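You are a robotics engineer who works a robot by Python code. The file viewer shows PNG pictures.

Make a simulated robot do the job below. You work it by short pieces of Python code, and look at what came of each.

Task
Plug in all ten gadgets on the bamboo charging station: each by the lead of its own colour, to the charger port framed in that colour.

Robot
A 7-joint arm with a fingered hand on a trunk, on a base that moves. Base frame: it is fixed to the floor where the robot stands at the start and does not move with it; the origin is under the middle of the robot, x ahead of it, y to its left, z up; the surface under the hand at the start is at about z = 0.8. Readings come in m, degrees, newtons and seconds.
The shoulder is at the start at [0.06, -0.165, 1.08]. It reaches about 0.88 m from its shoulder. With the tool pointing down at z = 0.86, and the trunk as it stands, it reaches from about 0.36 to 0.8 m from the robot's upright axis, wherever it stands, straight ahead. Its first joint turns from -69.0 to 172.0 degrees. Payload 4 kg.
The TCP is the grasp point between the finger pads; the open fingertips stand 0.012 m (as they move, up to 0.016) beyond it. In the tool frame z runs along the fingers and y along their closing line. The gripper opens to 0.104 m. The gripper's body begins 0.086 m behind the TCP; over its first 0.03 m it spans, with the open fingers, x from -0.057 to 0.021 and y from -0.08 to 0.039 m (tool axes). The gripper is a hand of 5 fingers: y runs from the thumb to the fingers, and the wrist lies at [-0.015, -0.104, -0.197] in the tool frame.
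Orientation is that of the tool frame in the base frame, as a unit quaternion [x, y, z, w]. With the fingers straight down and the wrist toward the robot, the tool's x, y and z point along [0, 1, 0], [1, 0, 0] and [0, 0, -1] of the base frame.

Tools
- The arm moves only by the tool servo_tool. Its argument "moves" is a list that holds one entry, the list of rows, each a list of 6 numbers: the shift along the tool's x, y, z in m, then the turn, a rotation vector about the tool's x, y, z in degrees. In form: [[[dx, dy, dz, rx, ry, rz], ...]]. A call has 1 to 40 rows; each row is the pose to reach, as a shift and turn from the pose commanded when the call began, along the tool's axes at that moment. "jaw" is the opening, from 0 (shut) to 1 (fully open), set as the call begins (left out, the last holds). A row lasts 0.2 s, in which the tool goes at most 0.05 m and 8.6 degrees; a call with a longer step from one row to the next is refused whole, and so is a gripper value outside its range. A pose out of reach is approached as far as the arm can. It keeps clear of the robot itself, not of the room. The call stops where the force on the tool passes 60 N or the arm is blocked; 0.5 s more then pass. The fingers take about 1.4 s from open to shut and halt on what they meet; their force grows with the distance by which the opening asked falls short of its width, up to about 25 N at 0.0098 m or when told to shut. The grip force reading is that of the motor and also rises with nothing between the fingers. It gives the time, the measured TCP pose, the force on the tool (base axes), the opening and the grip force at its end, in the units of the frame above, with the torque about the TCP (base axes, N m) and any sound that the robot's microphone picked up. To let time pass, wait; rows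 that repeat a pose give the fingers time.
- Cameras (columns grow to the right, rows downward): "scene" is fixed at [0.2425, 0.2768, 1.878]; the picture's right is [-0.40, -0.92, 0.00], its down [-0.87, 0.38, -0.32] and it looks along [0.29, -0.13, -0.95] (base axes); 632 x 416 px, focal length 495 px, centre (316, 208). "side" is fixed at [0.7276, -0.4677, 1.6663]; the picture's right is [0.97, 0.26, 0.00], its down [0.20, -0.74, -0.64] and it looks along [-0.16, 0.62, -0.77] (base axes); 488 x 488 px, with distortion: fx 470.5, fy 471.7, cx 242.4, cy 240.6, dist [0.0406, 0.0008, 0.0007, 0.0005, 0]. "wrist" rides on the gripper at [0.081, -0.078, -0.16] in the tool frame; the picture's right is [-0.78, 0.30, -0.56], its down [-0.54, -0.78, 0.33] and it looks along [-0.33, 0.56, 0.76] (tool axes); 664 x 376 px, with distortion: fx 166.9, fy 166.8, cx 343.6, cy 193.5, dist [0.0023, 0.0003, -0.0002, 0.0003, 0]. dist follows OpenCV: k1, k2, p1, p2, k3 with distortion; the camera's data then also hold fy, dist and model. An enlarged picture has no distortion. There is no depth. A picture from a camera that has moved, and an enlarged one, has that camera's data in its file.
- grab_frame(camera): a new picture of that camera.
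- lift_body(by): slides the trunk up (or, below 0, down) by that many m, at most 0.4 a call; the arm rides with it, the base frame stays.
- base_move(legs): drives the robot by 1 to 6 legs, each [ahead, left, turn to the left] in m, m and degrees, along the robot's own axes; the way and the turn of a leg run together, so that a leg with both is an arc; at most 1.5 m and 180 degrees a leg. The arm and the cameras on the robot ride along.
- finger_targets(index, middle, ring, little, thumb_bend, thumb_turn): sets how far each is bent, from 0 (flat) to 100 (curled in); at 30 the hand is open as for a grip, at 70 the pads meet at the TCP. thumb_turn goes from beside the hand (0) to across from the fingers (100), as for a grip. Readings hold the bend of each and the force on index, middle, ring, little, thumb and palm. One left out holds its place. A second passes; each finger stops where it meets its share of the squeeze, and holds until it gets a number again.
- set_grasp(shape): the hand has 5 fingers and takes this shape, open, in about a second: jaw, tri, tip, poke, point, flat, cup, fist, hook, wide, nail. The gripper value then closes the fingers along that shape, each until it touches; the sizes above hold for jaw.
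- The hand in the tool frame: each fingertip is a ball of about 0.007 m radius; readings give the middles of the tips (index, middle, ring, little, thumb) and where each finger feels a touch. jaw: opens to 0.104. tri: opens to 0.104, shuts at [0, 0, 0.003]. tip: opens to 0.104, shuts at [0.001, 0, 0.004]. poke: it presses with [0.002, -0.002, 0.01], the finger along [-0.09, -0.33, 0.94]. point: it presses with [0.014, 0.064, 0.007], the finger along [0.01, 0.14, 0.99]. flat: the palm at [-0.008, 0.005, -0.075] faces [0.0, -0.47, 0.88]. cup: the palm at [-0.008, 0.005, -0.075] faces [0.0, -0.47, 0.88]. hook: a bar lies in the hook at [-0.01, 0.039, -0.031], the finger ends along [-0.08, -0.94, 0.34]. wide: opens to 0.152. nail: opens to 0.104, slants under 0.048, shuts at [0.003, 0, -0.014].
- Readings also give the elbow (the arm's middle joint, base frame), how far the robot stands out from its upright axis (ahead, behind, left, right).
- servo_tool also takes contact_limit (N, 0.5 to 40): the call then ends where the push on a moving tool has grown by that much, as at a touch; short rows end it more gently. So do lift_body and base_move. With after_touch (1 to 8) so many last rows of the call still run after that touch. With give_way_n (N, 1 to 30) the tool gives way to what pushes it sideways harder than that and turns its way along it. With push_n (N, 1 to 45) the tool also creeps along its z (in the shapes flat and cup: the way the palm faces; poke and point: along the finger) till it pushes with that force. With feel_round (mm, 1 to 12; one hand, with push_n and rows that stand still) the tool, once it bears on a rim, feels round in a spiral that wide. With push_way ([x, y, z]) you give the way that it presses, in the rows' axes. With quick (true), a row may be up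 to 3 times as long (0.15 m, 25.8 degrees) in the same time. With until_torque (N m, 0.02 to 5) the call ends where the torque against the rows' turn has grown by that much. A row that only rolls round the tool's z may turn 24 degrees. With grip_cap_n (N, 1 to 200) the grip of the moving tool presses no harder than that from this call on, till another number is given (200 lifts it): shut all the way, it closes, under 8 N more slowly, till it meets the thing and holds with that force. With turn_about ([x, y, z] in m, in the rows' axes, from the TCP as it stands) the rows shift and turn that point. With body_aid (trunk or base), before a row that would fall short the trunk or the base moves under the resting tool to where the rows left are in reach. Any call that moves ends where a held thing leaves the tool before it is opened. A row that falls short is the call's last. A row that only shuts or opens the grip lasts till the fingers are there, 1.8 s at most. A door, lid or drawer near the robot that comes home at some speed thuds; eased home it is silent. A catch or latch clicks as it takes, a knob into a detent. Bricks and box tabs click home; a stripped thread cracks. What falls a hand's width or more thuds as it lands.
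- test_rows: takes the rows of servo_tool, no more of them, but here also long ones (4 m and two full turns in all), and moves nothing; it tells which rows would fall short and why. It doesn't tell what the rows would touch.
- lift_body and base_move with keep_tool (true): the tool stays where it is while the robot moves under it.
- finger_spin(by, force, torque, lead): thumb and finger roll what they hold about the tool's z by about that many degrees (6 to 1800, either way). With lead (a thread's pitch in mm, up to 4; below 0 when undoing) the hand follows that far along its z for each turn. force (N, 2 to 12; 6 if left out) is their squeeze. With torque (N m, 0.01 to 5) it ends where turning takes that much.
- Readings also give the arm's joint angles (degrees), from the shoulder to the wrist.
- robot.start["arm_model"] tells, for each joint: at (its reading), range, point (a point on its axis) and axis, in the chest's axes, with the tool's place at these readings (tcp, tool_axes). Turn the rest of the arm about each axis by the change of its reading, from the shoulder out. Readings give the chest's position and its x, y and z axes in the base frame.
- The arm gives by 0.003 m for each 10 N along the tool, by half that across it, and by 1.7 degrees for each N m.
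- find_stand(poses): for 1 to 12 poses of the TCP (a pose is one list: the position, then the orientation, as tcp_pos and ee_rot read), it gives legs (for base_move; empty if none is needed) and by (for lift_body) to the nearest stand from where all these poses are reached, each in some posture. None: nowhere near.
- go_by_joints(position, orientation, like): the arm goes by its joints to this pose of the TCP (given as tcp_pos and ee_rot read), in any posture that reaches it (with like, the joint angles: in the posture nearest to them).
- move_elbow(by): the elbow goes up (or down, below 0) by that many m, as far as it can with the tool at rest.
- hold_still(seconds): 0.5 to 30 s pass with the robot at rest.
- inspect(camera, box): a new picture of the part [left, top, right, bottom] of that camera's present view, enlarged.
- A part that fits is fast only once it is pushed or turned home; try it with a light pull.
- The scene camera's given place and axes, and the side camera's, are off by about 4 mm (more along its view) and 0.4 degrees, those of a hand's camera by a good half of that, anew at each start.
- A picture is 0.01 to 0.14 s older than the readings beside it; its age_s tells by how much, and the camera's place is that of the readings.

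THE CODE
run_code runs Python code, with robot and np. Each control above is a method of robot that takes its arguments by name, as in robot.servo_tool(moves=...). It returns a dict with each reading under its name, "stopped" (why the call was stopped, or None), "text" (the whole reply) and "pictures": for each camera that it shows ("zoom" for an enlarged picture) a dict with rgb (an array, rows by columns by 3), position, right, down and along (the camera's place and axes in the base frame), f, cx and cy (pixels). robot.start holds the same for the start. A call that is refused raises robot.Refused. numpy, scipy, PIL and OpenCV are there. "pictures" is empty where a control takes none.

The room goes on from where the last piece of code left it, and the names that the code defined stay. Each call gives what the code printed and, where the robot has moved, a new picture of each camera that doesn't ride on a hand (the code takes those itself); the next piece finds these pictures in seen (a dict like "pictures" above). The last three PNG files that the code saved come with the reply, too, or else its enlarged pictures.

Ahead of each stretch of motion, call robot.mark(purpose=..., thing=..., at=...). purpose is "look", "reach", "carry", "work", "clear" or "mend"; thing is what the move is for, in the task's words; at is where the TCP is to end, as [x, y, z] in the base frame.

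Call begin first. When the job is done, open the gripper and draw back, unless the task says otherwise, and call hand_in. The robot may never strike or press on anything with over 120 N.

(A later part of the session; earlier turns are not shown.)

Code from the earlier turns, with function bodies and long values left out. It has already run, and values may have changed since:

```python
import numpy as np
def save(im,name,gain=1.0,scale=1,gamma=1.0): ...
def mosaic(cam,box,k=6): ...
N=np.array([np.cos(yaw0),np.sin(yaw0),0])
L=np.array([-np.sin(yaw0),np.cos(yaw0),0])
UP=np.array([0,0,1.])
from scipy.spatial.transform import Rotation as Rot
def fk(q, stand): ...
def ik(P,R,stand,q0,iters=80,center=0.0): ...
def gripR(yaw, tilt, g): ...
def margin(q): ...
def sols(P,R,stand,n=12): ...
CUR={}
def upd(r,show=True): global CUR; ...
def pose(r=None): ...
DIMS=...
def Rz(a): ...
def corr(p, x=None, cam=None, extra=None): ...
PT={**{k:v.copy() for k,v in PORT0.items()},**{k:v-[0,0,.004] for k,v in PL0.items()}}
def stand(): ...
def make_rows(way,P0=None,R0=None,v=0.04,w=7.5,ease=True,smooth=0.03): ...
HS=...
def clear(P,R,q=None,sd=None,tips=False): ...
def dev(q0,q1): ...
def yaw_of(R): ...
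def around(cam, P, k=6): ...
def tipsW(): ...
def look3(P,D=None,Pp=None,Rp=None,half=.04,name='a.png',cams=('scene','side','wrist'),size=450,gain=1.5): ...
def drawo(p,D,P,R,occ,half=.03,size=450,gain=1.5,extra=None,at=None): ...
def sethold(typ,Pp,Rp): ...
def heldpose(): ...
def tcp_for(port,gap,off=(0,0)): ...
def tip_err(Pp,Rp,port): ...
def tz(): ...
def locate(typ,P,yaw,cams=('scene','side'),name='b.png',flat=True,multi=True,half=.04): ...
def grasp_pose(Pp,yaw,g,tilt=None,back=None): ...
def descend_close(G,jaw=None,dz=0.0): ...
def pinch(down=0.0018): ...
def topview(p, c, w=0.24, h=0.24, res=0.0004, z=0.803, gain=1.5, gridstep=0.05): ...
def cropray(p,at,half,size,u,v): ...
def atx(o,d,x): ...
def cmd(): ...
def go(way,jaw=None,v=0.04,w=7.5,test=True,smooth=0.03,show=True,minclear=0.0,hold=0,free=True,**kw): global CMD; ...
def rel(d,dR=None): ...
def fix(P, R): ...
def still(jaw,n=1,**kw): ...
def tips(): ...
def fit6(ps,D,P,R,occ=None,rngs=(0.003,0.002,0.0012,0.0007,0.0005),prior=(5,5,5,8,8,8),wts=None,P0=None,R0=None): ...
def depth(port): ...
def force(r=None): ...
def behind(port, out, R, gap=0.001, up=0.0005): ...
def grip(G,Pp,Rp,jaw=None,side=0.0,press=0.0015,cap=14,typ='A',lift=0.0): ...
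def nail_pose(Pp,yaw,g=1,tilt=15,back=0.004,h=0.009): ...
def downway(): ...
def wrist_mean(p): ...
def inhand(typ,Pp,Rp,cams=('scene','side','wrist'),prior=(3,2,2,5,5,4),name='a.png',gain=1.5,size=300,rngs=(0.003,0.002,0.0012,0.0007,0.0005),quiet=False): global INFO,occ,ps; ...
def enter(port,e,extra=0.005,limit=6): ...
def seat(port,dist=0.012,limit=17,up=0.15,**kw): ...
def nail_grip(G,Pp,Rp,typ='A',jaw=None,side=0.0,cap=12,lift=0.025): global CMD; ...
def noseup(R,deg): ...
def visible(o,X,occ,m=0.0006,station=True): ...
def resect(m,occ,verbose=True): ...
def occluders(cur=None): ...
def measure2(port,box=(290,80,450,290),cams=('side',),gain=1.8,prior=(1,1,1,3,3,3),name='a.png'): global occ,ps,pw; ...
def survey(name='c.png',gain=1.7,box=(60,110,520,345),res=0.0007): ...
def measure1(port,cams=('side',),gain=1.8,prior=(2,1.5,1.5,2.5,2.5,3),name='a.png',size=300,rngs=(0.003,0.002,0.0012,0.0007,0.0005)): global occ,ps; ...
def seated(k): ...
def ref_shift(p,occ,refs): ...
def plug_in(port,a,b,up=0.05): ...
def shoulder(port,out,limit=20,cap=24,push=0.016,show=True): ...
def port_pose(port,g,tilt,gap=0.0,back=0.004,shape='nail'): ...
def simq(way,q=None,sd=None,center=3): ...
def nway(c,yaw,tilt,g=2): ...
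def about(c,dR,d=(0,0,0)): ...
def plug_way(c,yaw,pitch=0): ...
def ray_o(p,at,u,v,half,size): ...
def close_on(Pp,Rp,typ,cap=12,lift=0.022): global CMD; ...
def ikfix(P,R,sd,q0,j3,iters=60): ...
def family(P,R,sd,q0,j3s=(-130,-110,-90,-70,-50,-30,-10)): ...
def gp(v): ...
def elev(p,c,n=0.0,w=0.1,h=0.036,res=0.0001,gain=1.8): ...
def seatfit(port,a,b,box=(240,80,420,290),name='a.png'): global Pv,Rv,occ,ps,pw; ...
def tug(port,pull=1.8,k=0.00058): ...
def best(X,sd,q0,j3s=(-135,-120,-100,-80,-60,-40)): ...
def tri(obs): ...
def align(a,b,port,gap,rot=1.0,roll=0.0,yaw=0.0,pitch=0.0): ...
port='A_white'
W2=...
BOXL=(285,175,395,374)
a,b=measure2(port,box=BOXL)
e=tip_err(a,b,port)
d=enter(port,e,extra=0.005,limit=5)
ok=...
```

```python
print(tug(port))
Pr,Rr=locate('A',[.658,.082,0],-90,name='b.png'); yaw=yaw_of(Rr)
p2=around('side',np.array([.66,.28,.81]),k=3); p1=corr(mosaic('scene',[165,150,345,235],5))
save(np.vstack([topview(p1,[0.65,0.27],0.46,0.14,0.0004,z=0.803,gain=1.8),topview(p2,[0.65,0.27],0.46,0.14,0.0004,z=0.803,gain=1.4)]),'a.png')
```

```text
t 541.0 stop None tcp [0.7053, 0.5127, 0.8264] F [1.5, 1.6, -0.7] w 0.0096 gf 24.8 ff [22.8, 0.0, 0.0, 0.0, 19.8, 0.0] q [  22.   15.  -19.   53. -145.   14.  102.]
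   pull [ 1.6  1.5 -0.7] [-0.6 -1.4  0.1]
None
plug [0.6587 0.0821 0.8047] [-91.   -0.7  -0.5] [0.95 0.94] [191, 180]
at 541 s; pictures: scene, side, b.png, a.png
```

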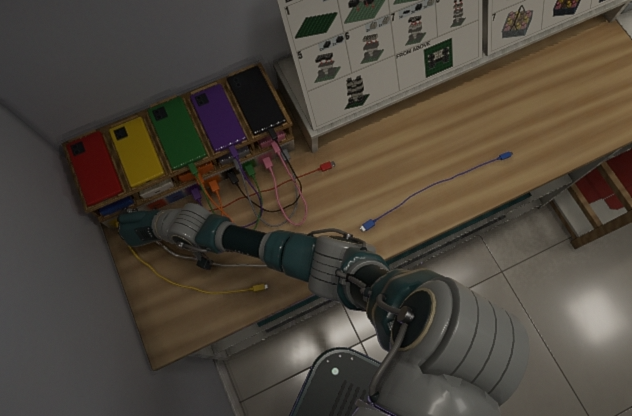

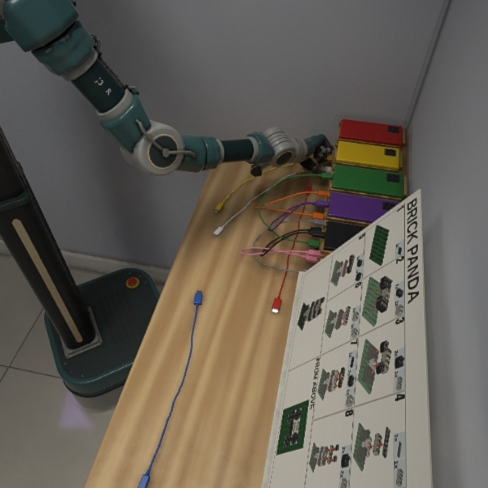

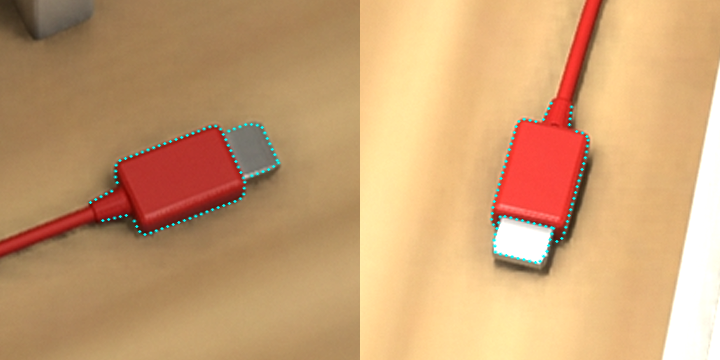

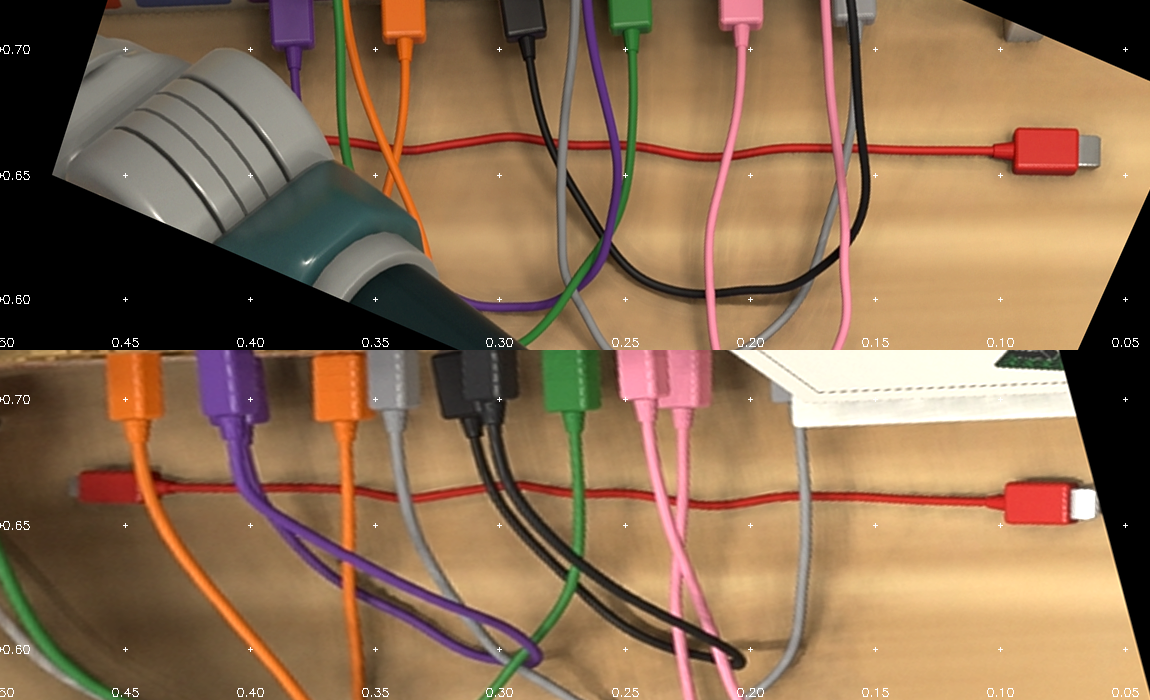

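```python
yh=yaw+180; ph=Rz(yh)[:,0]
G=nail_pose(Pr-N*0.0055,yh,1,18,back=0.0075)
P,R=cmd()
W=[(P-N*0.012+UP*0.012-L*0.002,R),(P-N*0.06+UP*0.07-L*0.01,R)]
for yw,tl,m in ((2,48,(-30,25)),(10,55,(0,45)),(0,35,(-45,10))):
    W2=[(np.array([.61,.43,.99]),gripR(yw,tl,2)),(np.array([.59,.22,1.01]),gripR(m[0],m[1],2)),(G[0]-N*0.05+UP*0.10-L*0.01,G[1]),(G[0]-N*0.018+UP*0.03,G[1])]
    W3=[G,nway([.63,-.09,.815],yh,18,1),nway([.63,-.09,.81],-91,51),nway([.625,-.2,.95],-91,51)]
    rows,PP,RR=make_rows(W+W2+W3,*cmd(),v=0.06,w=10,smooth=0.02); t=robot.test_rows(moves=[rows[:40]])['text']
    print(yw,tl,len(rows),min(clear(p,r)[0] for p,r in zip(PP,RR)),t[:200].split('\n')[0])
simq(W+W2+W3); print(clear(*G)[:4])
```

```text
2 48 31 (0.009163441816289959, 'ledge', 'iknk') would fall short: row 5, 6, 7, 8, 9, 10, 24, 25, 26, 27, 28, 29, 30, 31 (row 5: the arm would meet the robot's body; short by 0.049 m and 9.0 degrees; another posture of the arm reaches the last pose;
10 55 34 (0.008718319982982179, 'ledge', 'iknk') would fall short: row 27, 28, 29, 30, 31, 32, 33, 34 (row 27: joint 5, 7 at its end (1 is at the shoulder); short by 0.001 m and 6.0 degrees; another posture of the arm reaches the last pose; with bod
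0 35 31 (0.007483142010761662, 'ledge', 'iknk') would fall short: row 24, 25, 26, 27, 28, 29, 30, 31 (row 24: joint 5, 7 at its end (1 is at the shoulder); short by 0.0 m and 8.0 degrees; another posture of the arm reaches the last pose; with body_
   5 [0.61 0.43 0.99] [   2.    5.    7.  109. -162.   65.  114.] 0.0
   11 [0.59 0.25 1.01] [  -6.    3.   31.  124. -161.   82.  142.] 0.0
   17 [0.6  0.11 0.93] [  -4.   -4.   61.  110. -151.   75.  151.] 0.0
   23 [0.65 0.04 0.8 ] [   3.    7.   72.   71. -143.   57.  142.] 0.0
   29 [ 0.63 -0.09  0.8 ] [  -7.   12.   69.   72. -150.   48.  142.] 0.0
   35 [ 0.63 -0.1   0.8 ] [  33.   -1.  112.   72. -159.   11.   57.] 0.0
   41 [ 0.62 -0.21  0.94] [  56.   19.  130.   91. -164.   37.   29.] 0.014
  worst (0.008, 'ledge', 'iknk', 22)
[(0.007648082268113964, 'ledge', 'iknk'), (0.007892531174201642, 'table', 'thb1'), (0.011381268422107188, 'leg', 'ipip'), (0.02719894284043945, 'poster', 'iknk')]
at 541 s; pictures: scene, side
```

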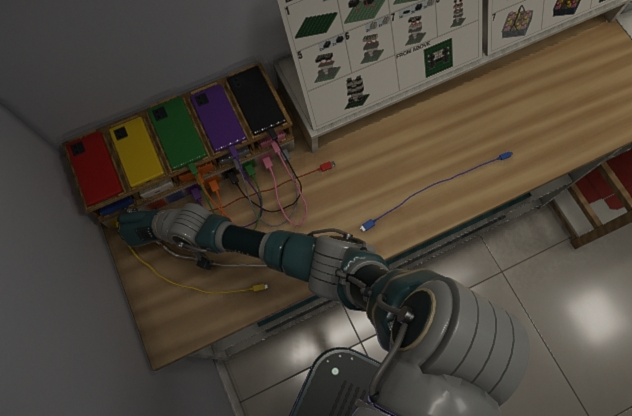

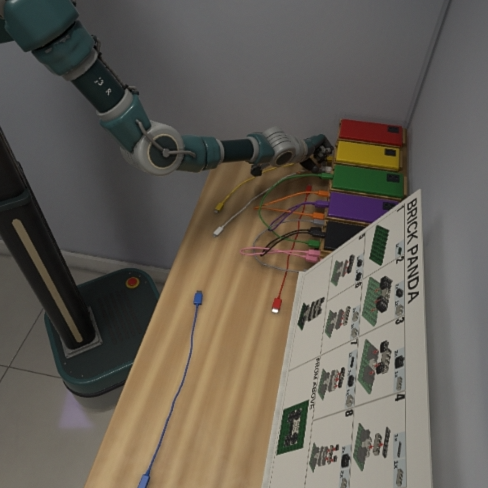

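```python
def loopclear(P,R):
    C=HS[:,:3]@R.T+P; C=np.vstack([C,P+R@[0,0,-.012]]); r=np.r_[HS[:,3],.02]
    top=np.interp(C[:,0],[.53,.58,.64],[.87,.915,.95])
    d=np.linalg.norm(np.maximum(np.stack([.535-C[:,0],.145-C[:,1],C[:,1]-.385,C[:,2]-top],1),0),axis=1)-r
    d2=C[:,2]-r-0.835
    return min(d.min(),d2.min())
def jscore(q0,q1):
    w=9; Ps=[]
    for t in np.linspace(0,1,25):
        q=q0*(1-t)+q1*t; P,R,_,_=fk(q,stand()); w=min(w,clear(P,R,q)[0][0],loopclear(P,R)); Ps.append(P)
    return round(w,3),dev(q0,q1),round(np.linalg.norm(np.diff(Ps,axis=0),axis=1).sum(),2)
qc=np.array(CUR['joint angles']); out=[]
for sp,so in (([.63,.49,.95],(2,50)),([.62,.47,1.0],(10,45)),([.62,.47,1.0],(25,45)),([.60,.46,1.04],(20,55))):
    q=qc.copy(); S=(np.array(sp),gripR(*so,2)); rows,PP,RR=make_rows([S],*cmd(),v=.02,w=5,smooth=0)
    for p,r_ in zip(PP,RR): q,e=ik(p,r_,stand(),q,iters=12)
    for tp in (G[0]-N*0.07+UP*0.13,G[0]-N*0.10+UP*0.2):
      for f in family(tp,G[1],stand(),[-32,25,10,100,-12,-30,70],j3s=(-100,-70,-40,-10,20)):
        if f[2] is None or f[2]<10: continue
        out.append((jscore(q,np.array(f[1],float)),sp,so,np.round(q).astype(int).tolist(),np.round(tp,2).tolist(),f[1]))
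for o in sorted(out,key=lambda o:-o[0][0])[:14]: print(o)
```

```text
at 541 s; pictures: none, as the robot has not moved
```

```python
for nm,X in (('above',(G[0]-N*0.07+UP*0.13,G[1])),('G',G),('pulled',nway([.63,-.09,.81],yh,18,1)),('G2',nway([.63,-.09,.81],-91,51)),('far',nway([.625,-.2,.95],-91,51))):
    print(nm,[(np.round(q).astype(int).tolist(),round(margin(q))) for q in sols(*X,stand(),n=30)[:7]])
```

```text
above [([-24, 6, 51, 109, 40, -61, 1], 29), ([-12, 96, -62, 109, 141, 36, -4], 23), ([-51, 36, 30, 109, -142, 34, -136], 15), ([33, 95, -104, 109, -37, -33, 169], 3), ([81, 27, 145, 109, 151, 79, 62], 2)]
G [([-26, 40, 8, 74, 48, -18, 30], 40), ([-26, 50, -5, 74, 29, -11, 62], 40), ([-10, 13, 46, 74, 44, -43, -15], 36), ([9, 71, -75, 74, 130, 21, 1], 34), ([-27, 47, 0, 74, -141, 13, -132], 23)]
pulled [([-14, 72, -63, 56, 76, 29, 57], 52), ([-6, 73, -76, 56, -98, -32, -124], 48), ([-13, 22, 65, 56, 63, -52, -43], 45), ([-28, 67, -36, 56, 57, 22, 64], 38), ([-19, 26, 54, 56, -107, 45, 140], 32)]
G2 [([-5, 60, -51, 70, -3, -68, 81], 47), ([-13, 14, 34, 70, -48, -44, 27], 37), ([-18, 24, 19, 70, 141, 53, -141], 23), ([23, -3, 96, 70, 136, 7, 136], 20), ([37, 62, -118, 70, -162, 65, -76], 2)]
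far [([-5, 92, -71, 91, 8, -60, 99], 53), ([-12, 10, 64, 91, -19, -43, -23], 33)]
at 541 s; pictures: none, as the robot has not moved
```

```python
out=[]
for sp,so in (([.63,.49,.95],(2,50)),([.62,.47,1.0],(10,45)),([.62,.47,1.0],(25,45)),([.60,.46,1.04],(20,55))):
    q=qc.copy(); S=(np.array(sp),gripR(*so,2)); rows,PP,RR=make_rows([S],*cmd(),v=.02,w=5,smooth=0)
    for p,r_ in zip(PP,RR): q,e=ik(p,r_,stand(),q,iters=12)
    for tp in (G[0]-N*0.06+UP*0.11,G[0]-N*0.08+UP*0.2):
      for f in family(tp,G[1],stand(),[-24,6,51,109,40,-61,1],j3s=(-20,0,20,35,50)):
        if f[2] is None or f[2]<10: continue
        out.append((jscore(q,np.array(f[1],float)),sp,so,np.round(q).astype(int).tolist(),np.round(tp,2).tolist(),f[1]))
for o in sorted(out,key=lambda o:-o[0][0])[:12]: print(o)
```

```text
((np.float64(0.081), (np.float64(0.197), np.float64(0.0)), np.float64(0.68)), [0.6, 0.46, 1.04], (20, 55), [-1, 28, -9, 114, -149, 44, 110], [0.57, 0.07, 0.99], [-34, 14, 50, 120, 44, -64, 16])
((np.float64(0.08), (np.float64(0.192), np.float64(0.0)), np.float64(0.69)), [0.62, 0.47, 1.0], (10, 45), [4, 18, -6, 106, -157, 52, 116], [0.57, 0.07, 0.99], [-34, 14, 50, 120, 44, -64, 16])
((np.float64(0.07), (np.float64(0.205), np.float64(0.0)), np.float64(0.71)), [0.62, 0.47, 1.0], (25, 45), [8, 35, -17, 102, -132, 44, 107], [0.57, 0.07, 0.99], [-34, 14, 50, 120, 44, -64, 16])
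((np.float64(0.051), (np.float64(0.146), np.float64(0.0)), np.float64(0.63)), [0.63, 0.49, 0.95], (2, 50), [5, -11, 12, 96, -164, 42, 91], [0.57, 0.07, 0.99], [-34, 14, 50, 120, 44, -64, 16])
((0.037, (np.float64(0.211), np.float64(0.0)), np.float64(0.72)), [0.6, 0.46, 1.04], (20, 55), [-1, 28, -9, 114, -149, 44, 110], [0.59, 0.07, 0.9], [-23, 7, 50, 105, 40, -58, -1])
((0.032, (np.float64(0.201), np.float64(0.0)), np.float64(0.71)), [0.62, 0.47, 1.0], (10, 45), [4, 18, -6, 106, -157, 52, 116], [0.59, 0.07, 0.9], [-23, 7, 50, 105, 40, -58, -1])
((0.024, (np.float64(0.221), np.float64(0.0)), np.float64(0.75)), [0.62, 0.47, 1.0], (25, 45), [8, 35, -17, 102, -132, 44, 107], [0.59, 0.07, 0.9], [-23, 7, 50, 105, 40, -58, -1])
((np.float64(0.016), (np.float64(0.147), np.float64(0.009)), np.float64(0.61)), [0.63, 0.49, 0.95], (2, 50), [5, -11, 12, 96, -164, 42, 91], [0.59, 0.07, 0.9], [-23, 7, 50, 105, 40, -58, -1])
((np.float64(0.009), (np.float64(0.126), np.float64(0.0)), np.float64(0.56)), [0.6, 0.46, 1.04], (20, 55), [-1, 28, -9, 114, -149, 44, 110], [0.59, 0.07, 0.9], [-39, 24, 35, 105, 42, -42, 23])
((np.float64(0.004), (np.float64(0.124), np.float64(0.0)), np.float64(0.56)), [0.62, 0.47, 1.0], (10, 45), [4, 18, -6, 106, -157, 52, 116], [0.59, 0.07, 0.9], [-39, 24, 35, 105, 42, -42, 23])
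((np.float64(-0.002), (np.float64(0.133), np.float64(0.0)), np.float64(0.58)), [0.62, 0.47, 1.0], (25, 45), [8, 35, -17, 102, -132, 44, 107], [0.59, 0.07, 0.9], [-39, 24, 35, 105, 42, -42, 23])
((np.float64(-0.006), (np.float64(0.108), np.float64(0.0)), np.float64(0.53)), [0.63, 0.49, 0.95], (2, 50), [5, -11, 12, 96, -164, 42, 91], [0.59, 0.07, 0.9], [-39, 24, 35, 105, 42, -42, 23])
at 541 s; pictures: none, as the robot has not moved
```

```python
robot.mark(purpose='clear',thing='white lead',at=[.63,.485,.96])
P,R=cmd()
r=go([(P-L*0.0012,R)],jaw=0.185,hold=2,test=False,minclear=-0.012,free=False)
r=go([(P-N*0.014+UP*0.010-L*0.002,R),(P-N*0.05+UP*0.06-L*0.01,R),(np.array([.63,.485,.96]),gripR(6,50,2))],v=0.03,minclear=-0.005)
q=np.array(CUR['joint angles']); tp=G[0]-N*0.08+UP*0.2
for f in family(tp,G[1],stand(),[-24,6,51,109,40,-61,1],j3s=(20,30,40,50,60)): print(f,jscore(q,np.array(f[1],float)))
survey();
```

```text
t 542.1 stop None tcp [0.7023, 0.5108, 0.8268] F [-0.7, -1.9, 1.3] w 0.0181 gf 0.1 ff [2.3, 0.1, 0.0, 0.0, 0.0, 0.1] q [  21.   15.  -19.   53. -145.   14.  102.]
t 544.0 stop None tcp [0.6298, 0.4851, 0.9588] F [0.3, 0.1, -0.4] w 0.0201 gf 0.0 ff [0.0, 0.1, 0.0, 0.0, 0.1, 0.0] q [   4.   -3.    6.   98. -164.   44.   94.]
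(20, [-74, 63, 20, 119, 333, -8, -222], None) (np.float64(0.021), (np.float64(0.159), np.float64(0.012)), np.float64(0.64))
(30, [-60, 42, 30, 123, 78, -29, 21], None) (np.float64(0.055), (np.float64(0.126), np.float64(0.0)), np.float64(0.46))
(40, [-61, 40, 40, 120, 40, -38, 51], 5) (np.float64(0.026), (np.float64(0.092), np.float64(0.001)), np.float64(0.5))
(50, [-34, 15, 50, 120, 44, -64, 16], 24) (np.float64(0.066), (np.float64(0.157), np.float64(0.0)), np.float64(0.63))
(60, [-18, 4, 60, 120, 38, -78, 0], 24) (np.float64(0.073), (np.float64(0.196), np.float64(0.0)), np.float64(0.72))
at 544 s; pictures: scene, side, c.png
```

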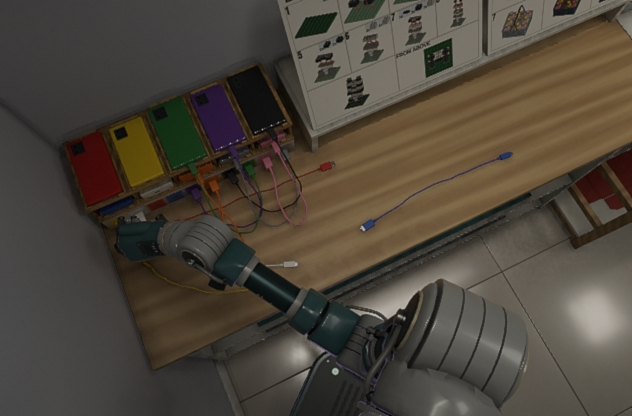

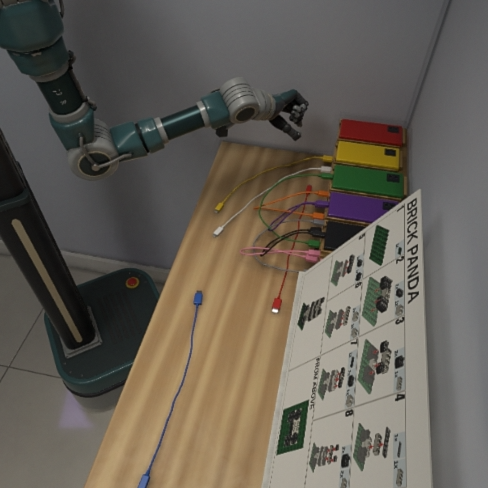

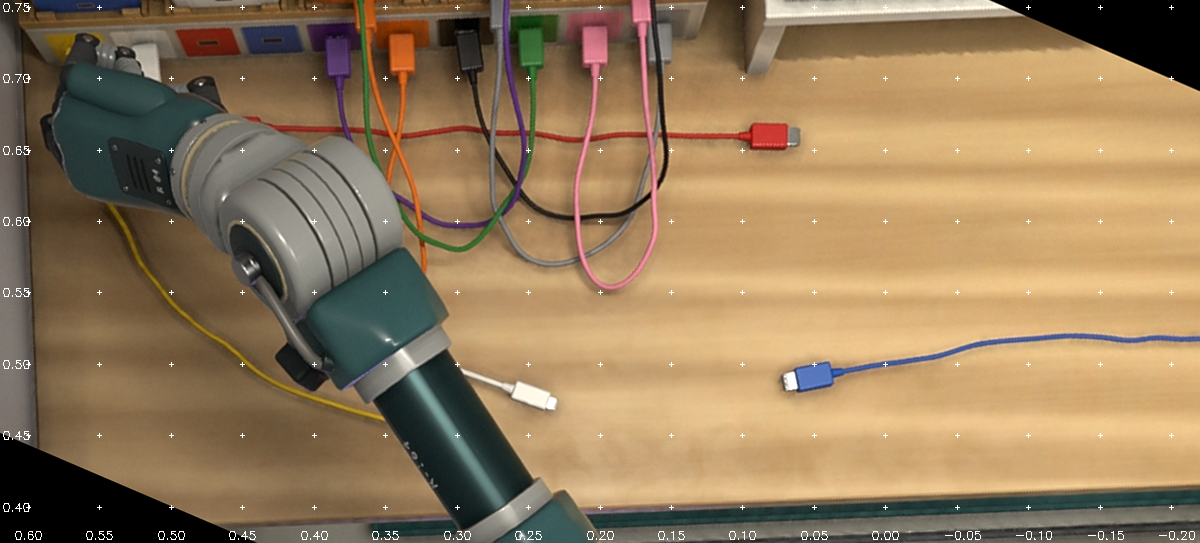

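```python
robot.mark(purpose='reach',thing='red lead, charger plug',at=list(G[0]))
r=upd(robot.go_by_joints(position=[float(x) for x in tp],orientation=[float(x) for x in Rot.from_matrix(G[1]).as_quat()],like=[-34,15,50,120,44,-64,16])); CMD=None; print(r.get('heard'))
W2=[(G[0]-N*0.05+UP*0.10-L*0.005,G[1]),(G[0]-N*0.018+UP*0.03,G[1])]
W3=[G,nway([.63,-.09,.815],yh,18,1),nway([.63,-.09,.81],-91,51),nway([.625,-.2,.95],-91,51)]
rows,PP,RR=make_rows(W2+W3,*cmd(),v=0.04,w=8,smooth=0.01); t=robot.test_rows(moves=[rows[:40]])['text']; print(len(rows),t[:300])
if 'every row' in t:
    r=go(W2,jaw=0.3,v=0.035); tips(); print((tipsW()[[0,4]]-Pr)@Rr*1e3)
    c=np.array([.68,.08,.86]); save(np.hstack([drawo(around(cam,c,k=4),None,c,None,None,half=.075,size=500,gain=1.4) for cam in ('scene','side')]),'a.png')
```

```text
t 550.0 stop None tcp [0.5728, 0.0726, 0.9945] F [0.1, -0.4, 0.3] w 0.0201 gf 0.1 ff [0.1, 0.1, 0.0, 0.0, 0.1, 0.0] q [-34.  15.  50. 121.  43. -64.  17.]
None
25 every row is in reach
fingertips at the last pose, as now bent (base frame): [[0.642, -0.199, 0.948], [0.621, -0.179, 0.978], [0.618, -0.184, 0.996], [0.617, -0.187, 1.009], [0.607, -0.199, 0.948]]
t 552.0 stop None tcp [0.6359, 0.0795, 0.8239] F [1.1, -0.8, -0.4] w 0.0307 gf 0.0 ff [0.0, 0.0, 0.0, 0.0, 0.0, 0.1] q [-20.  17.  38.  84.  44. -41.   1.]
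   tips [0.0021, 0.0229, -0.0144] [0.002, -0.0229, -0.0149] touch None
[[  5.1568  -0.2105  33.6908]
 [  5.1865 -46.0133  33.6326]]
at 552 s; pictures: scene, side, a.png
```

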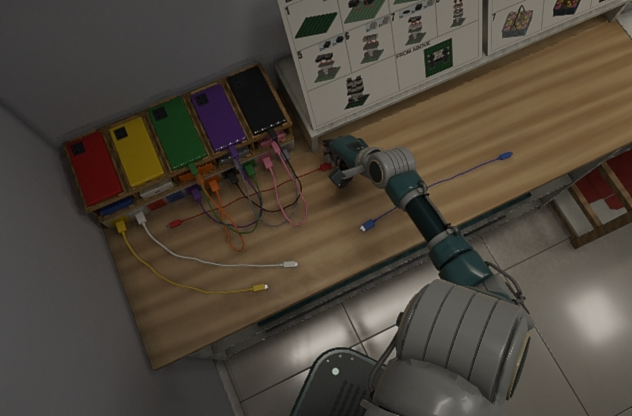

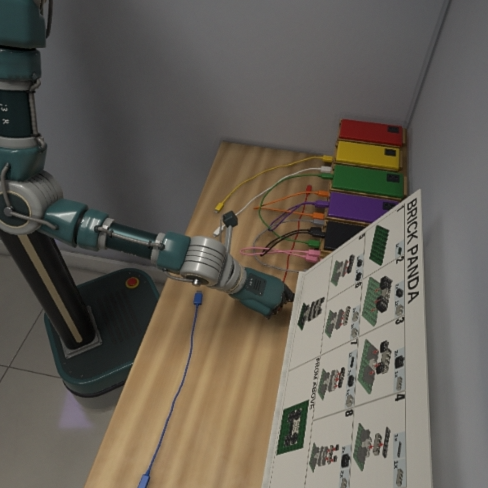

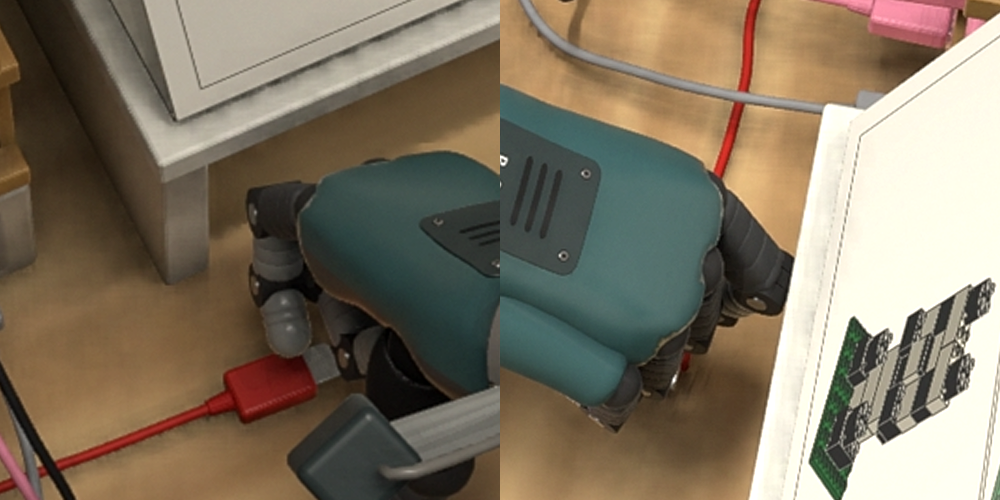

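```python
e=pose()[0]-cmd()[0]; T=G[0]-0.4*e*[1,1,0]-UP*(.0035+e[2])-ph*0.0015
r=go([(T+UP*.019-N*.003,G[1]),(T+UP*.011,G[1]),(T,G[1])],v=0.005,test=False,smooth=0,contact_limit=4,minclear=-0.005,free=False); tips()
print((tipsW()[[0,4]]-Pr)@Rr*1e3)
close_on(Pr,Rr,'A',lift=0)
a,b=inhand('A',*heldpose(),cams=('scene','wrist'),size=400,prior=(3,4,2,5,5,6)); print((tipsW()[[0,4]]-a)@b*1e3); sethold('A',a,b)
```

```text
t 554.8 stop stopped in row 10: the force on the tool changed by as much as was asked; the commanded pose now lies on the row's line, as far along as the tool got tcp [0.6544, 0.0759, 0.7925] F [0.4, 0.2, -0.2] w 0.0316 gf 0.1 ff [0.0, 0.0, 0.1, 0.0, 0.0, 0.0] q [-16.  20.  35.  74.  48. -36.  -4.]
   tips [0.0021, 0.0229, -0.0144] [0.002, -0.0249, -0.0148] touch None
[[  8.7866  18.6627   2.4413]
 [  8.7954 -29.1391   2.3985]]
t 556.9 stop None tcp [0.6541, 0.0754, 0.792] F [-2.0, 0.1, 4.1] w 0.0119 gf 11.8 ff [12.3, 0.0, 0.0, 0.0, 13.9, 0.1] q [-16.  20.  35.  74.  48. -36.  -4.]
   tips [0.0044, 0.0125, -0.0138] [0.0032, -0.0151, -0.0157] touch [[0.0015, 0.0083, -0.0101], [0.0008, -0.0104, -0.0109]]
held [0.6532 0.0827 0.8061] [-95.    0.8  -2.1] good [0.95 0.99] [108, 126] sd [0.42 0.21 1.09 3.61 1.56 0.77] sh [-0.52 -0.   -0.05] moved [-0.5  0.3  0.7]
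[[  6.4736  13.9165   0.8728]
 [ 10.0152 -13.5454   1.2055]]
at 557 s; pictures: scene, side, a.png
```

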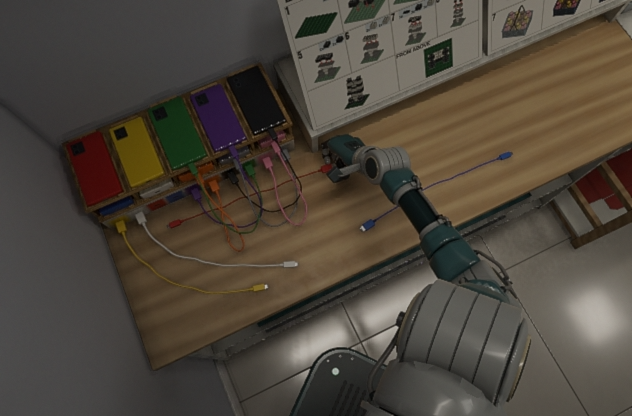

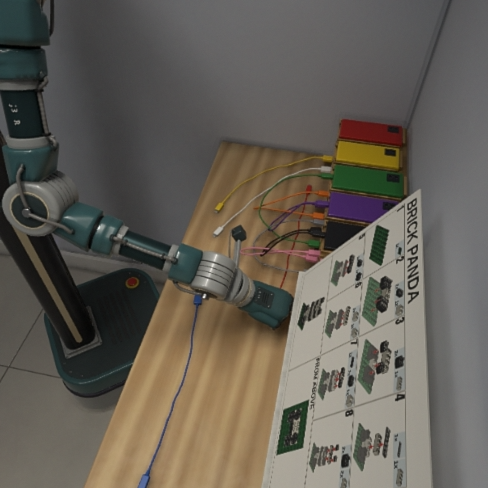

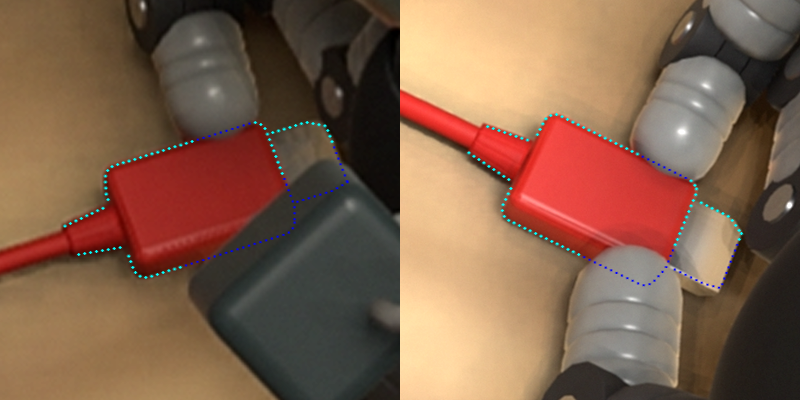

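```python
z0=a[2]; yp=yaw_of(b)
robot.mark(purpose='carry',thing='red lead, charger plug (out from under the cords)',at=[0.632,-0.105,0.793])
r=go([rel(UP*.006-N*.005-L*.006),plug_way([.642,.02,z0+.008],yp-3),plug_way([.633,-.095,z0+.005],yp)],v=0.018,w=4); tips()
r=go([plug_way([.633,-.097,z0-.003],yp)],v=0.003,contact_limit=3,test=False,minclear=-0.005,free=False)
r=still(0.26)
Pr,Rr=locate('A',heldpose()[0],yp,cams=('scene','side'),name='a.png'); survey(); print((tipsW()[[0,4]]-Pr)@Rr*1e3)
```

```text
t 559.7 stop None tcp [0.6335, -0.1021, 0.7965] F [0.6, -0.1, -0.3] w 0.0114 gf 11.8 ff [11.3, 0.1, 0.0, 0.0, 11.5, 0.0] q [-23.  30.  48.  53.  87. -40. -45.]
   tips [0.0036, 0.0119, -0.0131] [0.0032, -0.0151, -0.0157] touch [[0.0002, 0.0085, -0.0098], [0.0015, -0.0087, -0.0108]]
t 560.9 stop stopped in row 4: the force on the tool changed by as much as was asked; the commanded pose now lies on the row's line, as far along as the tool got tcp [0.6346, -0.1045, 0.7938] F [-0.4, 0.2, 0.3] w 0.0114 gf 12.2 ff [11.7, 0.1, 0.0, 0.0, 12.1, 0.0] q [-22.  30.  48.  51.  88. -40. -46.]
t 562.4 stop None tcp [0.6346, -0.1043, 0.7942] F [-0.3, 1.2, 2.7] w 0.0312 gf 0.0 ff [0.0, 0.1, 0.0, 0.0, 1.9, 0.1] q [-22.  30.  48.  51.  87. -41. -46.]
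plug [ 0.6347 -0.0966  0.8048] [-94.    0.9   0.3] [0.93 0.  ] [190, 24]
[[  9.4029  20.745    4.0368]
 [ 12.1211 -25.6997   3.9415]]
at 562 s; pictures: scene, side, a.png, c.png
```

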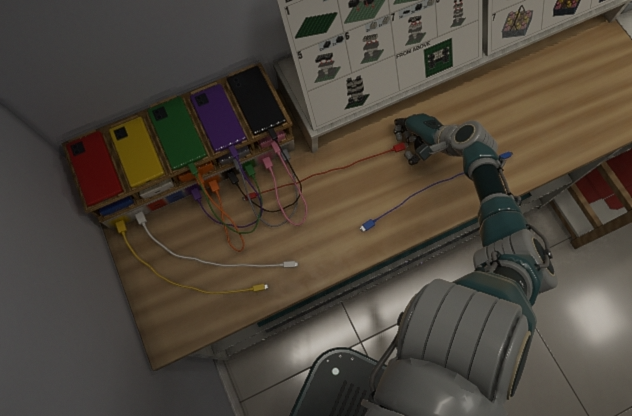

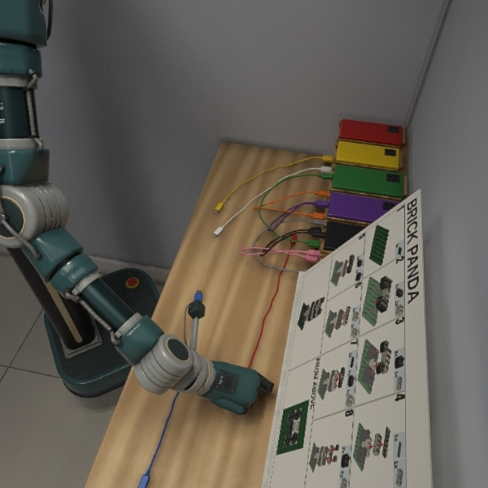

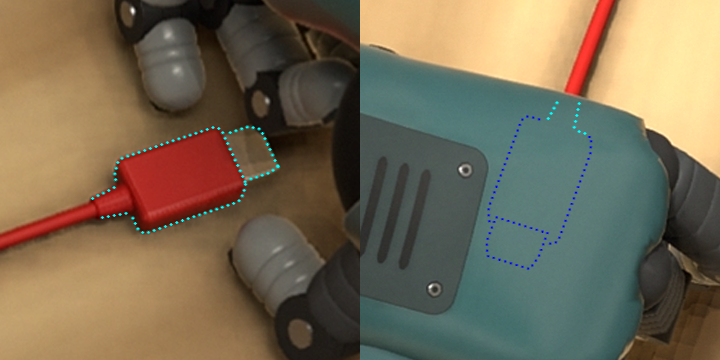

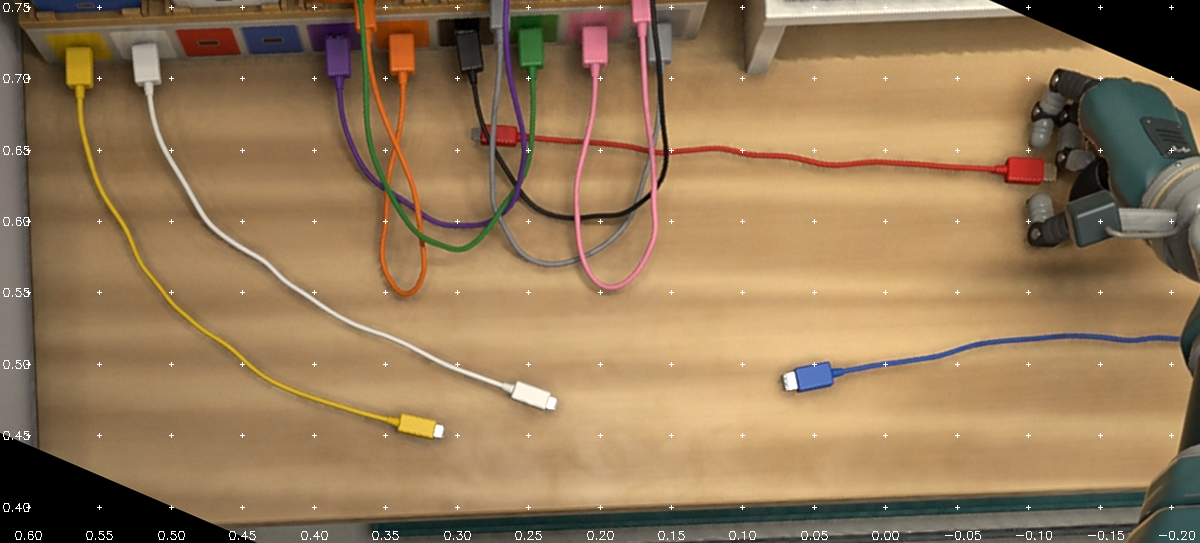

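```python
yaw=yaw_of(Rr); G=nail_pose(Pr,yaw,2,51.5,back=0.008); pre=(G[0]+UP*0.012,G[1]); print(clear(*G)[:3])
W=[rel(UP*0.008),nway(Pr+[0,0,0.017],yaw,18),pre]
def RW(pw_):
    return [pw_([.628,-.16,.86],-92),pw_([.62,-.215,.97],-92),pw_([.605,-.19,1.09],-82),pw_([.63,-.12,1.135],-45),pw_([.64,-.04,1.135],0),pw_([.61,.05,1.135],45),pw_([.555,.15,1.12],80),pw_([.51,.28,1.09],86),pw_([.505,.41,1.08],82),
            pw_([.535,.44,1.0],55),pw_([.58,.46,.92],28),pw_([.635,.466,.855],6),pw_([.69,.468,.829],2)]
W3=RW(lambda c,y: nway(c,y,51.5))
q=simq(W+[G]); simq(W3,q=q)
rows,PP,RR=make_rows(W+[G]+W3,*cmd(),v=0.08,w=16,smooth=0.0); t=robot.test_rows(moves=[rows[:40]])['text']; print(len(rows),t[:400])
robot.mark(purpose='reach',thing='red lead, charger plug',at=list(G[0]))
r=go(W,v=0.01,w=7.5); tips(); print((tipsW()[[0,4]]-Pr)@Rr*1e3)
look3(Pr,DIMS['A'],Pr,Rr,half=.04,size=400)
```

```text
[(0.00679036268008105, 'table', 'thb1'), (0.026478497867776094, 'ledge', 'lknk'), (0.03938317624737525, 'poster', 'lknk')]
   5 [ 0.63 -0.1   0.81] [-20.  20.  42.  77.   5. -40.   7.] 0.0
   11 [ 0.63 -0.1   0.8 ] [ -8.  11.  39.  68. -53. -45.  25.] 0.0
  worst (0.007, 'table', 'thb1', 11)
   5 [ 0.62 -0.23  0.97] [-29.  20.  52.  95. -15. -52.  -2.] 0.0
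   11 [ 0.63 -0.16  1.11] [-48.  23.  64. 119.  26. -48. -33.] 0.0
   17 [ 0.65 -0.07  1.13] [ -54.   29.   69.  111.   91.  -46. -100.] 0.0
   23 [0.63 0.03 1.13] [ -36.   37.   66.   98.  107.  -87. -132.] 0.0
   29 [0.56 0.15 1.11] [ -24.   47.   43.   97.  115. -106. -148.] 0.0
   35 [0.51 0.37 1.08] [  -0.   42.    4.  106.  102.  -87. -136.] 0.0
   41 [0.56 0.46 0.97] [  -2.   27.   -5.  100.   72.  -52. -119.] 0.0
   47 [0.67 0.47 0.84] [  8.   6.   1.  69.  33. -20. -96.] 0.0
   49 [0.7  0.47 0.82] [ 15.   9.  -2.  57.  38. -13. -96.] 0.0
  worst (0.008, 'station', 'lit1', 49)
30 every row is in reach
fingertips at the last pose, as now bent (base frame): [[0.689, 0.49, 0.829], [0.67, 0.464, 0.858], [0.674, 0.46, 0.877], [0.676, 0.459, 0.889], [0.689, 0.444, 0.83]]
t 565.4 stop None tcp [0.6357, -0.0994, 0.8132] F [0.8, 0.2, 0.1] w 0.0279 gf 0.0 ff [0.0, 0.0, 0.0, 0.1, 0.0, 0.0] q [ -9.  12.  38.  72. -50. -46.  22.]
   tips [0.002, 0.0207, -0.0142] [0.002, -0.0206, -0.0148] touch None
[[ -9.3385  22.0468  15.7078]
 [ -9.8263 -19.2482  16.4379]]
at 565 s; pictures: scene, side, a.png
```

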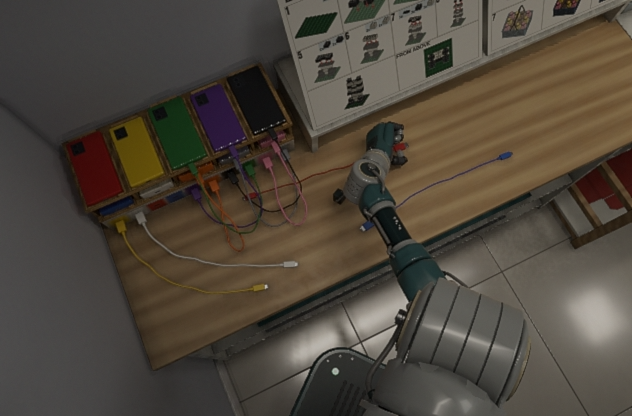

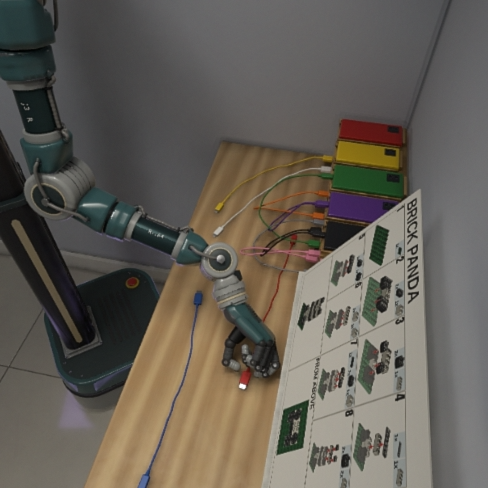

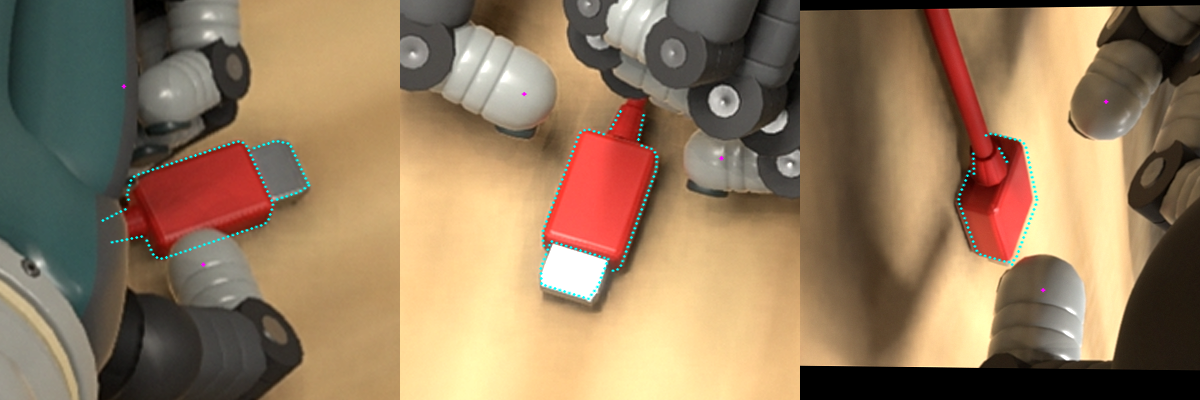

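```python
pd=Rz(yaw)[:,0]
nail_grip((G[0]+pd*0.0005,G[1]),Pr,Rr,'A',side=0.0,lift=0.018)
a,b=inhand('A',*heldpose(),cams=('scene','side','wrist'),size=360); print((tipsW()[[0,4]]-a)@b*1e3)
```

```text
t 567.3 stop stopped in row 6: the force on the tool changed by as much as was asked; the commanded pose now lies on the row's line, as far along as the tool got tcp [0.6339, -0.102, 0.8017] F [-0.6, -1.1, 1.3] w 0.0271 gf 0.1 ff [0.8, 0.1, 0.0, 0.1, 1.4, 0.0] q [ -8.  12.  38.  68. -52. -45.  25.]
   off [-0.4  0.1  0.2]
   z 0.3 [-0.5, -0.9, 4.0] [0.2, 0.0, 0.1, 0.1, 3.0, 0.0]
t 569.1 stop None tcp [0.6351, -0.1027, 0.8014] F [1.1, 1.1, 3.5] w 0.0132 gf 12.1 ff [7.1, 0.0, 0.0, 0.0, 5.7, 0.0] q [ -8.  12.  38.  68. -52. -45.  26.]
   tips [0.0034, 0.0134, -0.0139] [0.0024, -0.015, -0.0148] touch [[0.0027, 0.0081, -0.009], [0.0032, -0.0105, -0.013]]
t 570.4 stop None tcp [0.6332, -0.1028, 0.8172] F [-0.8, -0.3, 0.0] w 0.0113 gf 5.6 ff [6.1, 0.0, 0.0, 0.0, 6.1, 0.0] q [-10.  11.  39.  73. -49. -47.  21.]
   tips [0.0025, 0.0135, -0.0132] [0.0038, -0.0149, -0.0144] touch [[0.0015, 0.008, -0.012], [0.0009, -0.009, -0.0134]]
held [ 0.6328 -0.0975  0.8206] [-96.1  -0.5  -0.5] good [0.85 0.78 0.84] [112, 129, 57] sd [0.09 0.06 0.16 1.1  0.53 0.42] sh [-0.08 -0.11  0.39] moved [ 0.8 -0.  -0.4]
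[[ -7.1148  14.0463   2.8829]
 [ -7.8816 -14.3945   2.4113]]
at 570 s; pictures: scene, side, a.png
```

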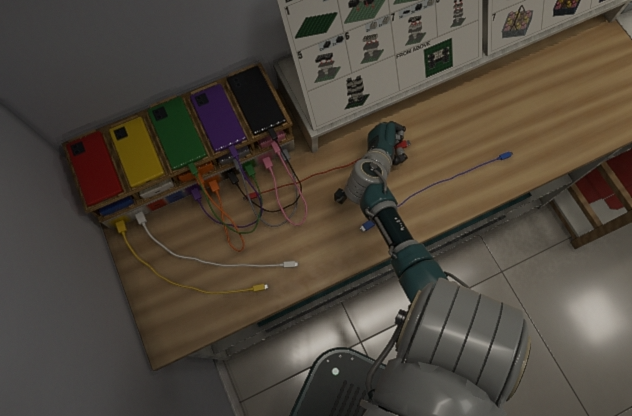

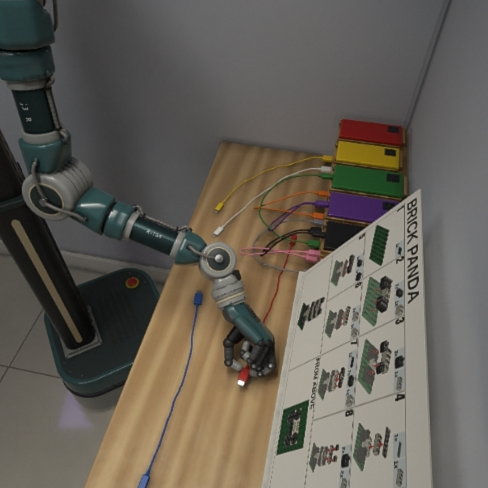

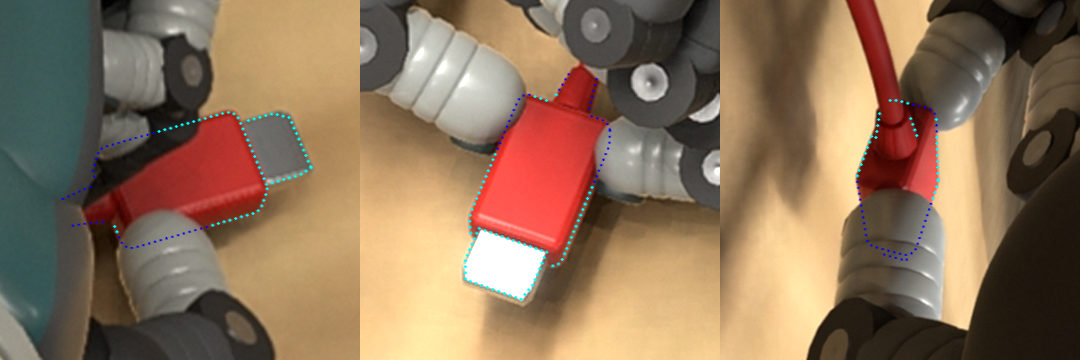

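```python
sethold('A',a,b); port='A_red'
W3=RW(plug_way)
robot.mark(purpose='carry',thing='red lead, charger plug',at=list(tcp_for(port,0.0)[0]))
r=go([plug_way([.628,-.17,.855],-94),plug_way([.62,-.22,.96],-93),plug_way([.61,-.205,1.05],-86)],v=0.02,jaw=0,grip_cap_n=22); tips(); survey();
```

```text
t 573.8 stop None tcp [0.611, -0.2099, 1.047] F [-0.2, -0.7, -0.1] w 0.0105 gf 9.5 ff [8.9, 0.0, 0.0, 0.0, 8.8, 0.0] q [-41.  23.  55. 110.  -3. -57.  -6.]
   tips [0.0035, 0.012, -0.0127] [0.0038, -0.0149, -0.0144] touch [[0.0022, 0.0079, -0.0112], [0.0023, -0.0085, -0.0119]]
at 574 s; pictures: scene, side, c.png
```

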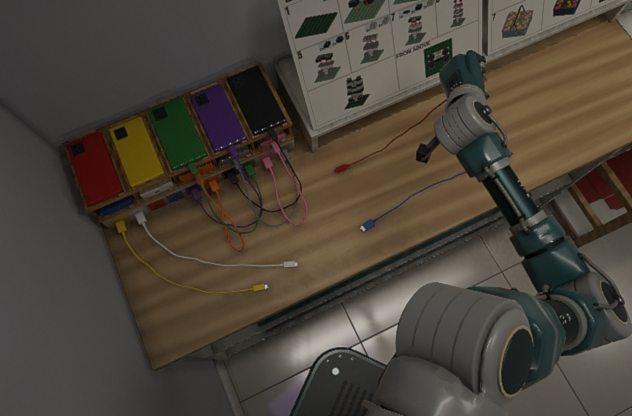

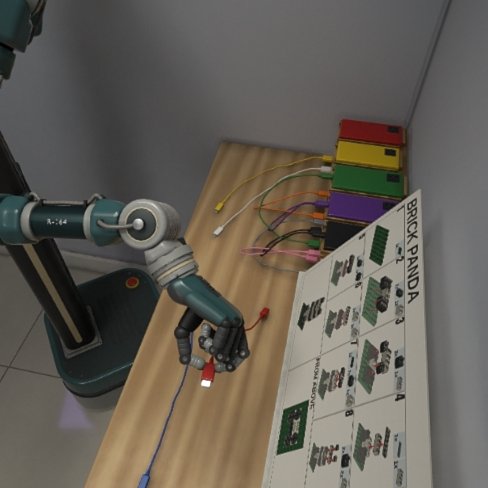

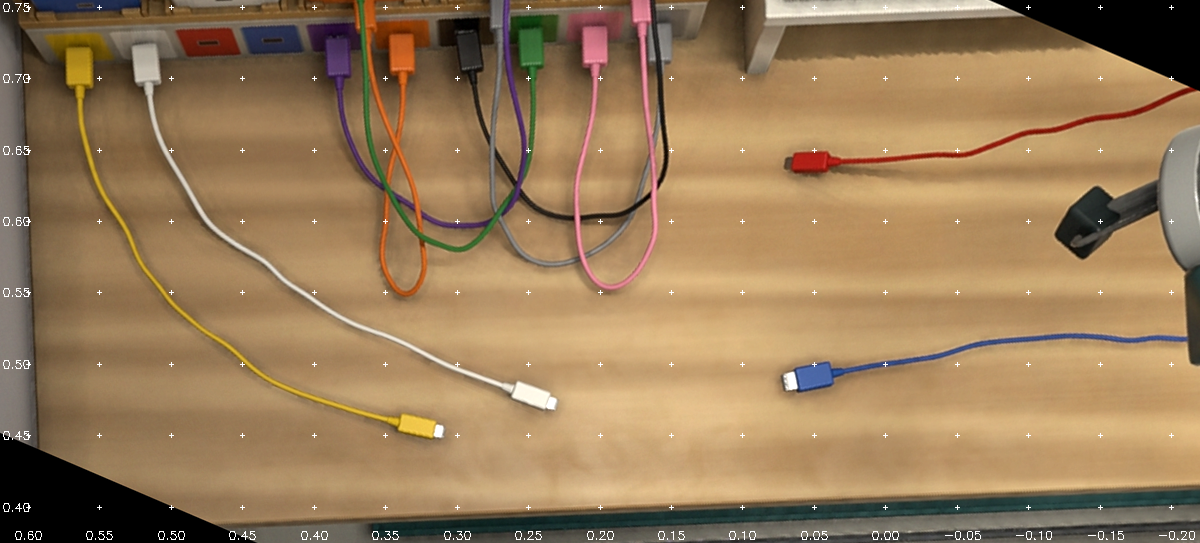

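```python
W=[plug_way([.605,-.19,1.115],-80),plug_way([.63,-.13,1.143],-45),plug_way([.645,-.05,1.143],0),plug_way([.615,.035,1.143],45),plug_way([.57,.11,1.135],72)]
r=go(W,v=0.016,w=6); tips()
c=np.array([.56,.03,.86]); pp=[around(cam,c,k=3) for cam in ('scene','side')]
save(np.hstack([drawo(p,None,c,None,None,half=.14,size=500,gain=1.5) for p in pp]),'a.png')
```

```text
t 581.9 stop None tcp [0.5687, 0.1146, 1.1315] F [0.3, -0.2, 0.9] w 0.0104 gf 9.7 ff [8.8, 0.0, 0.0, 0.1, 8.9, 0.0] q [ -40.   54.   50.   95.  124. -100. -154.]
   tips [0.0035, 0.012, -0.0127] [0.0038, -0.0149, -0.0144] touch [[0.0022, 0.007, -0.0113], [0.0023, -0.0084, -0.0129]]
at 582 s; pictures: scene, side, a.png
```

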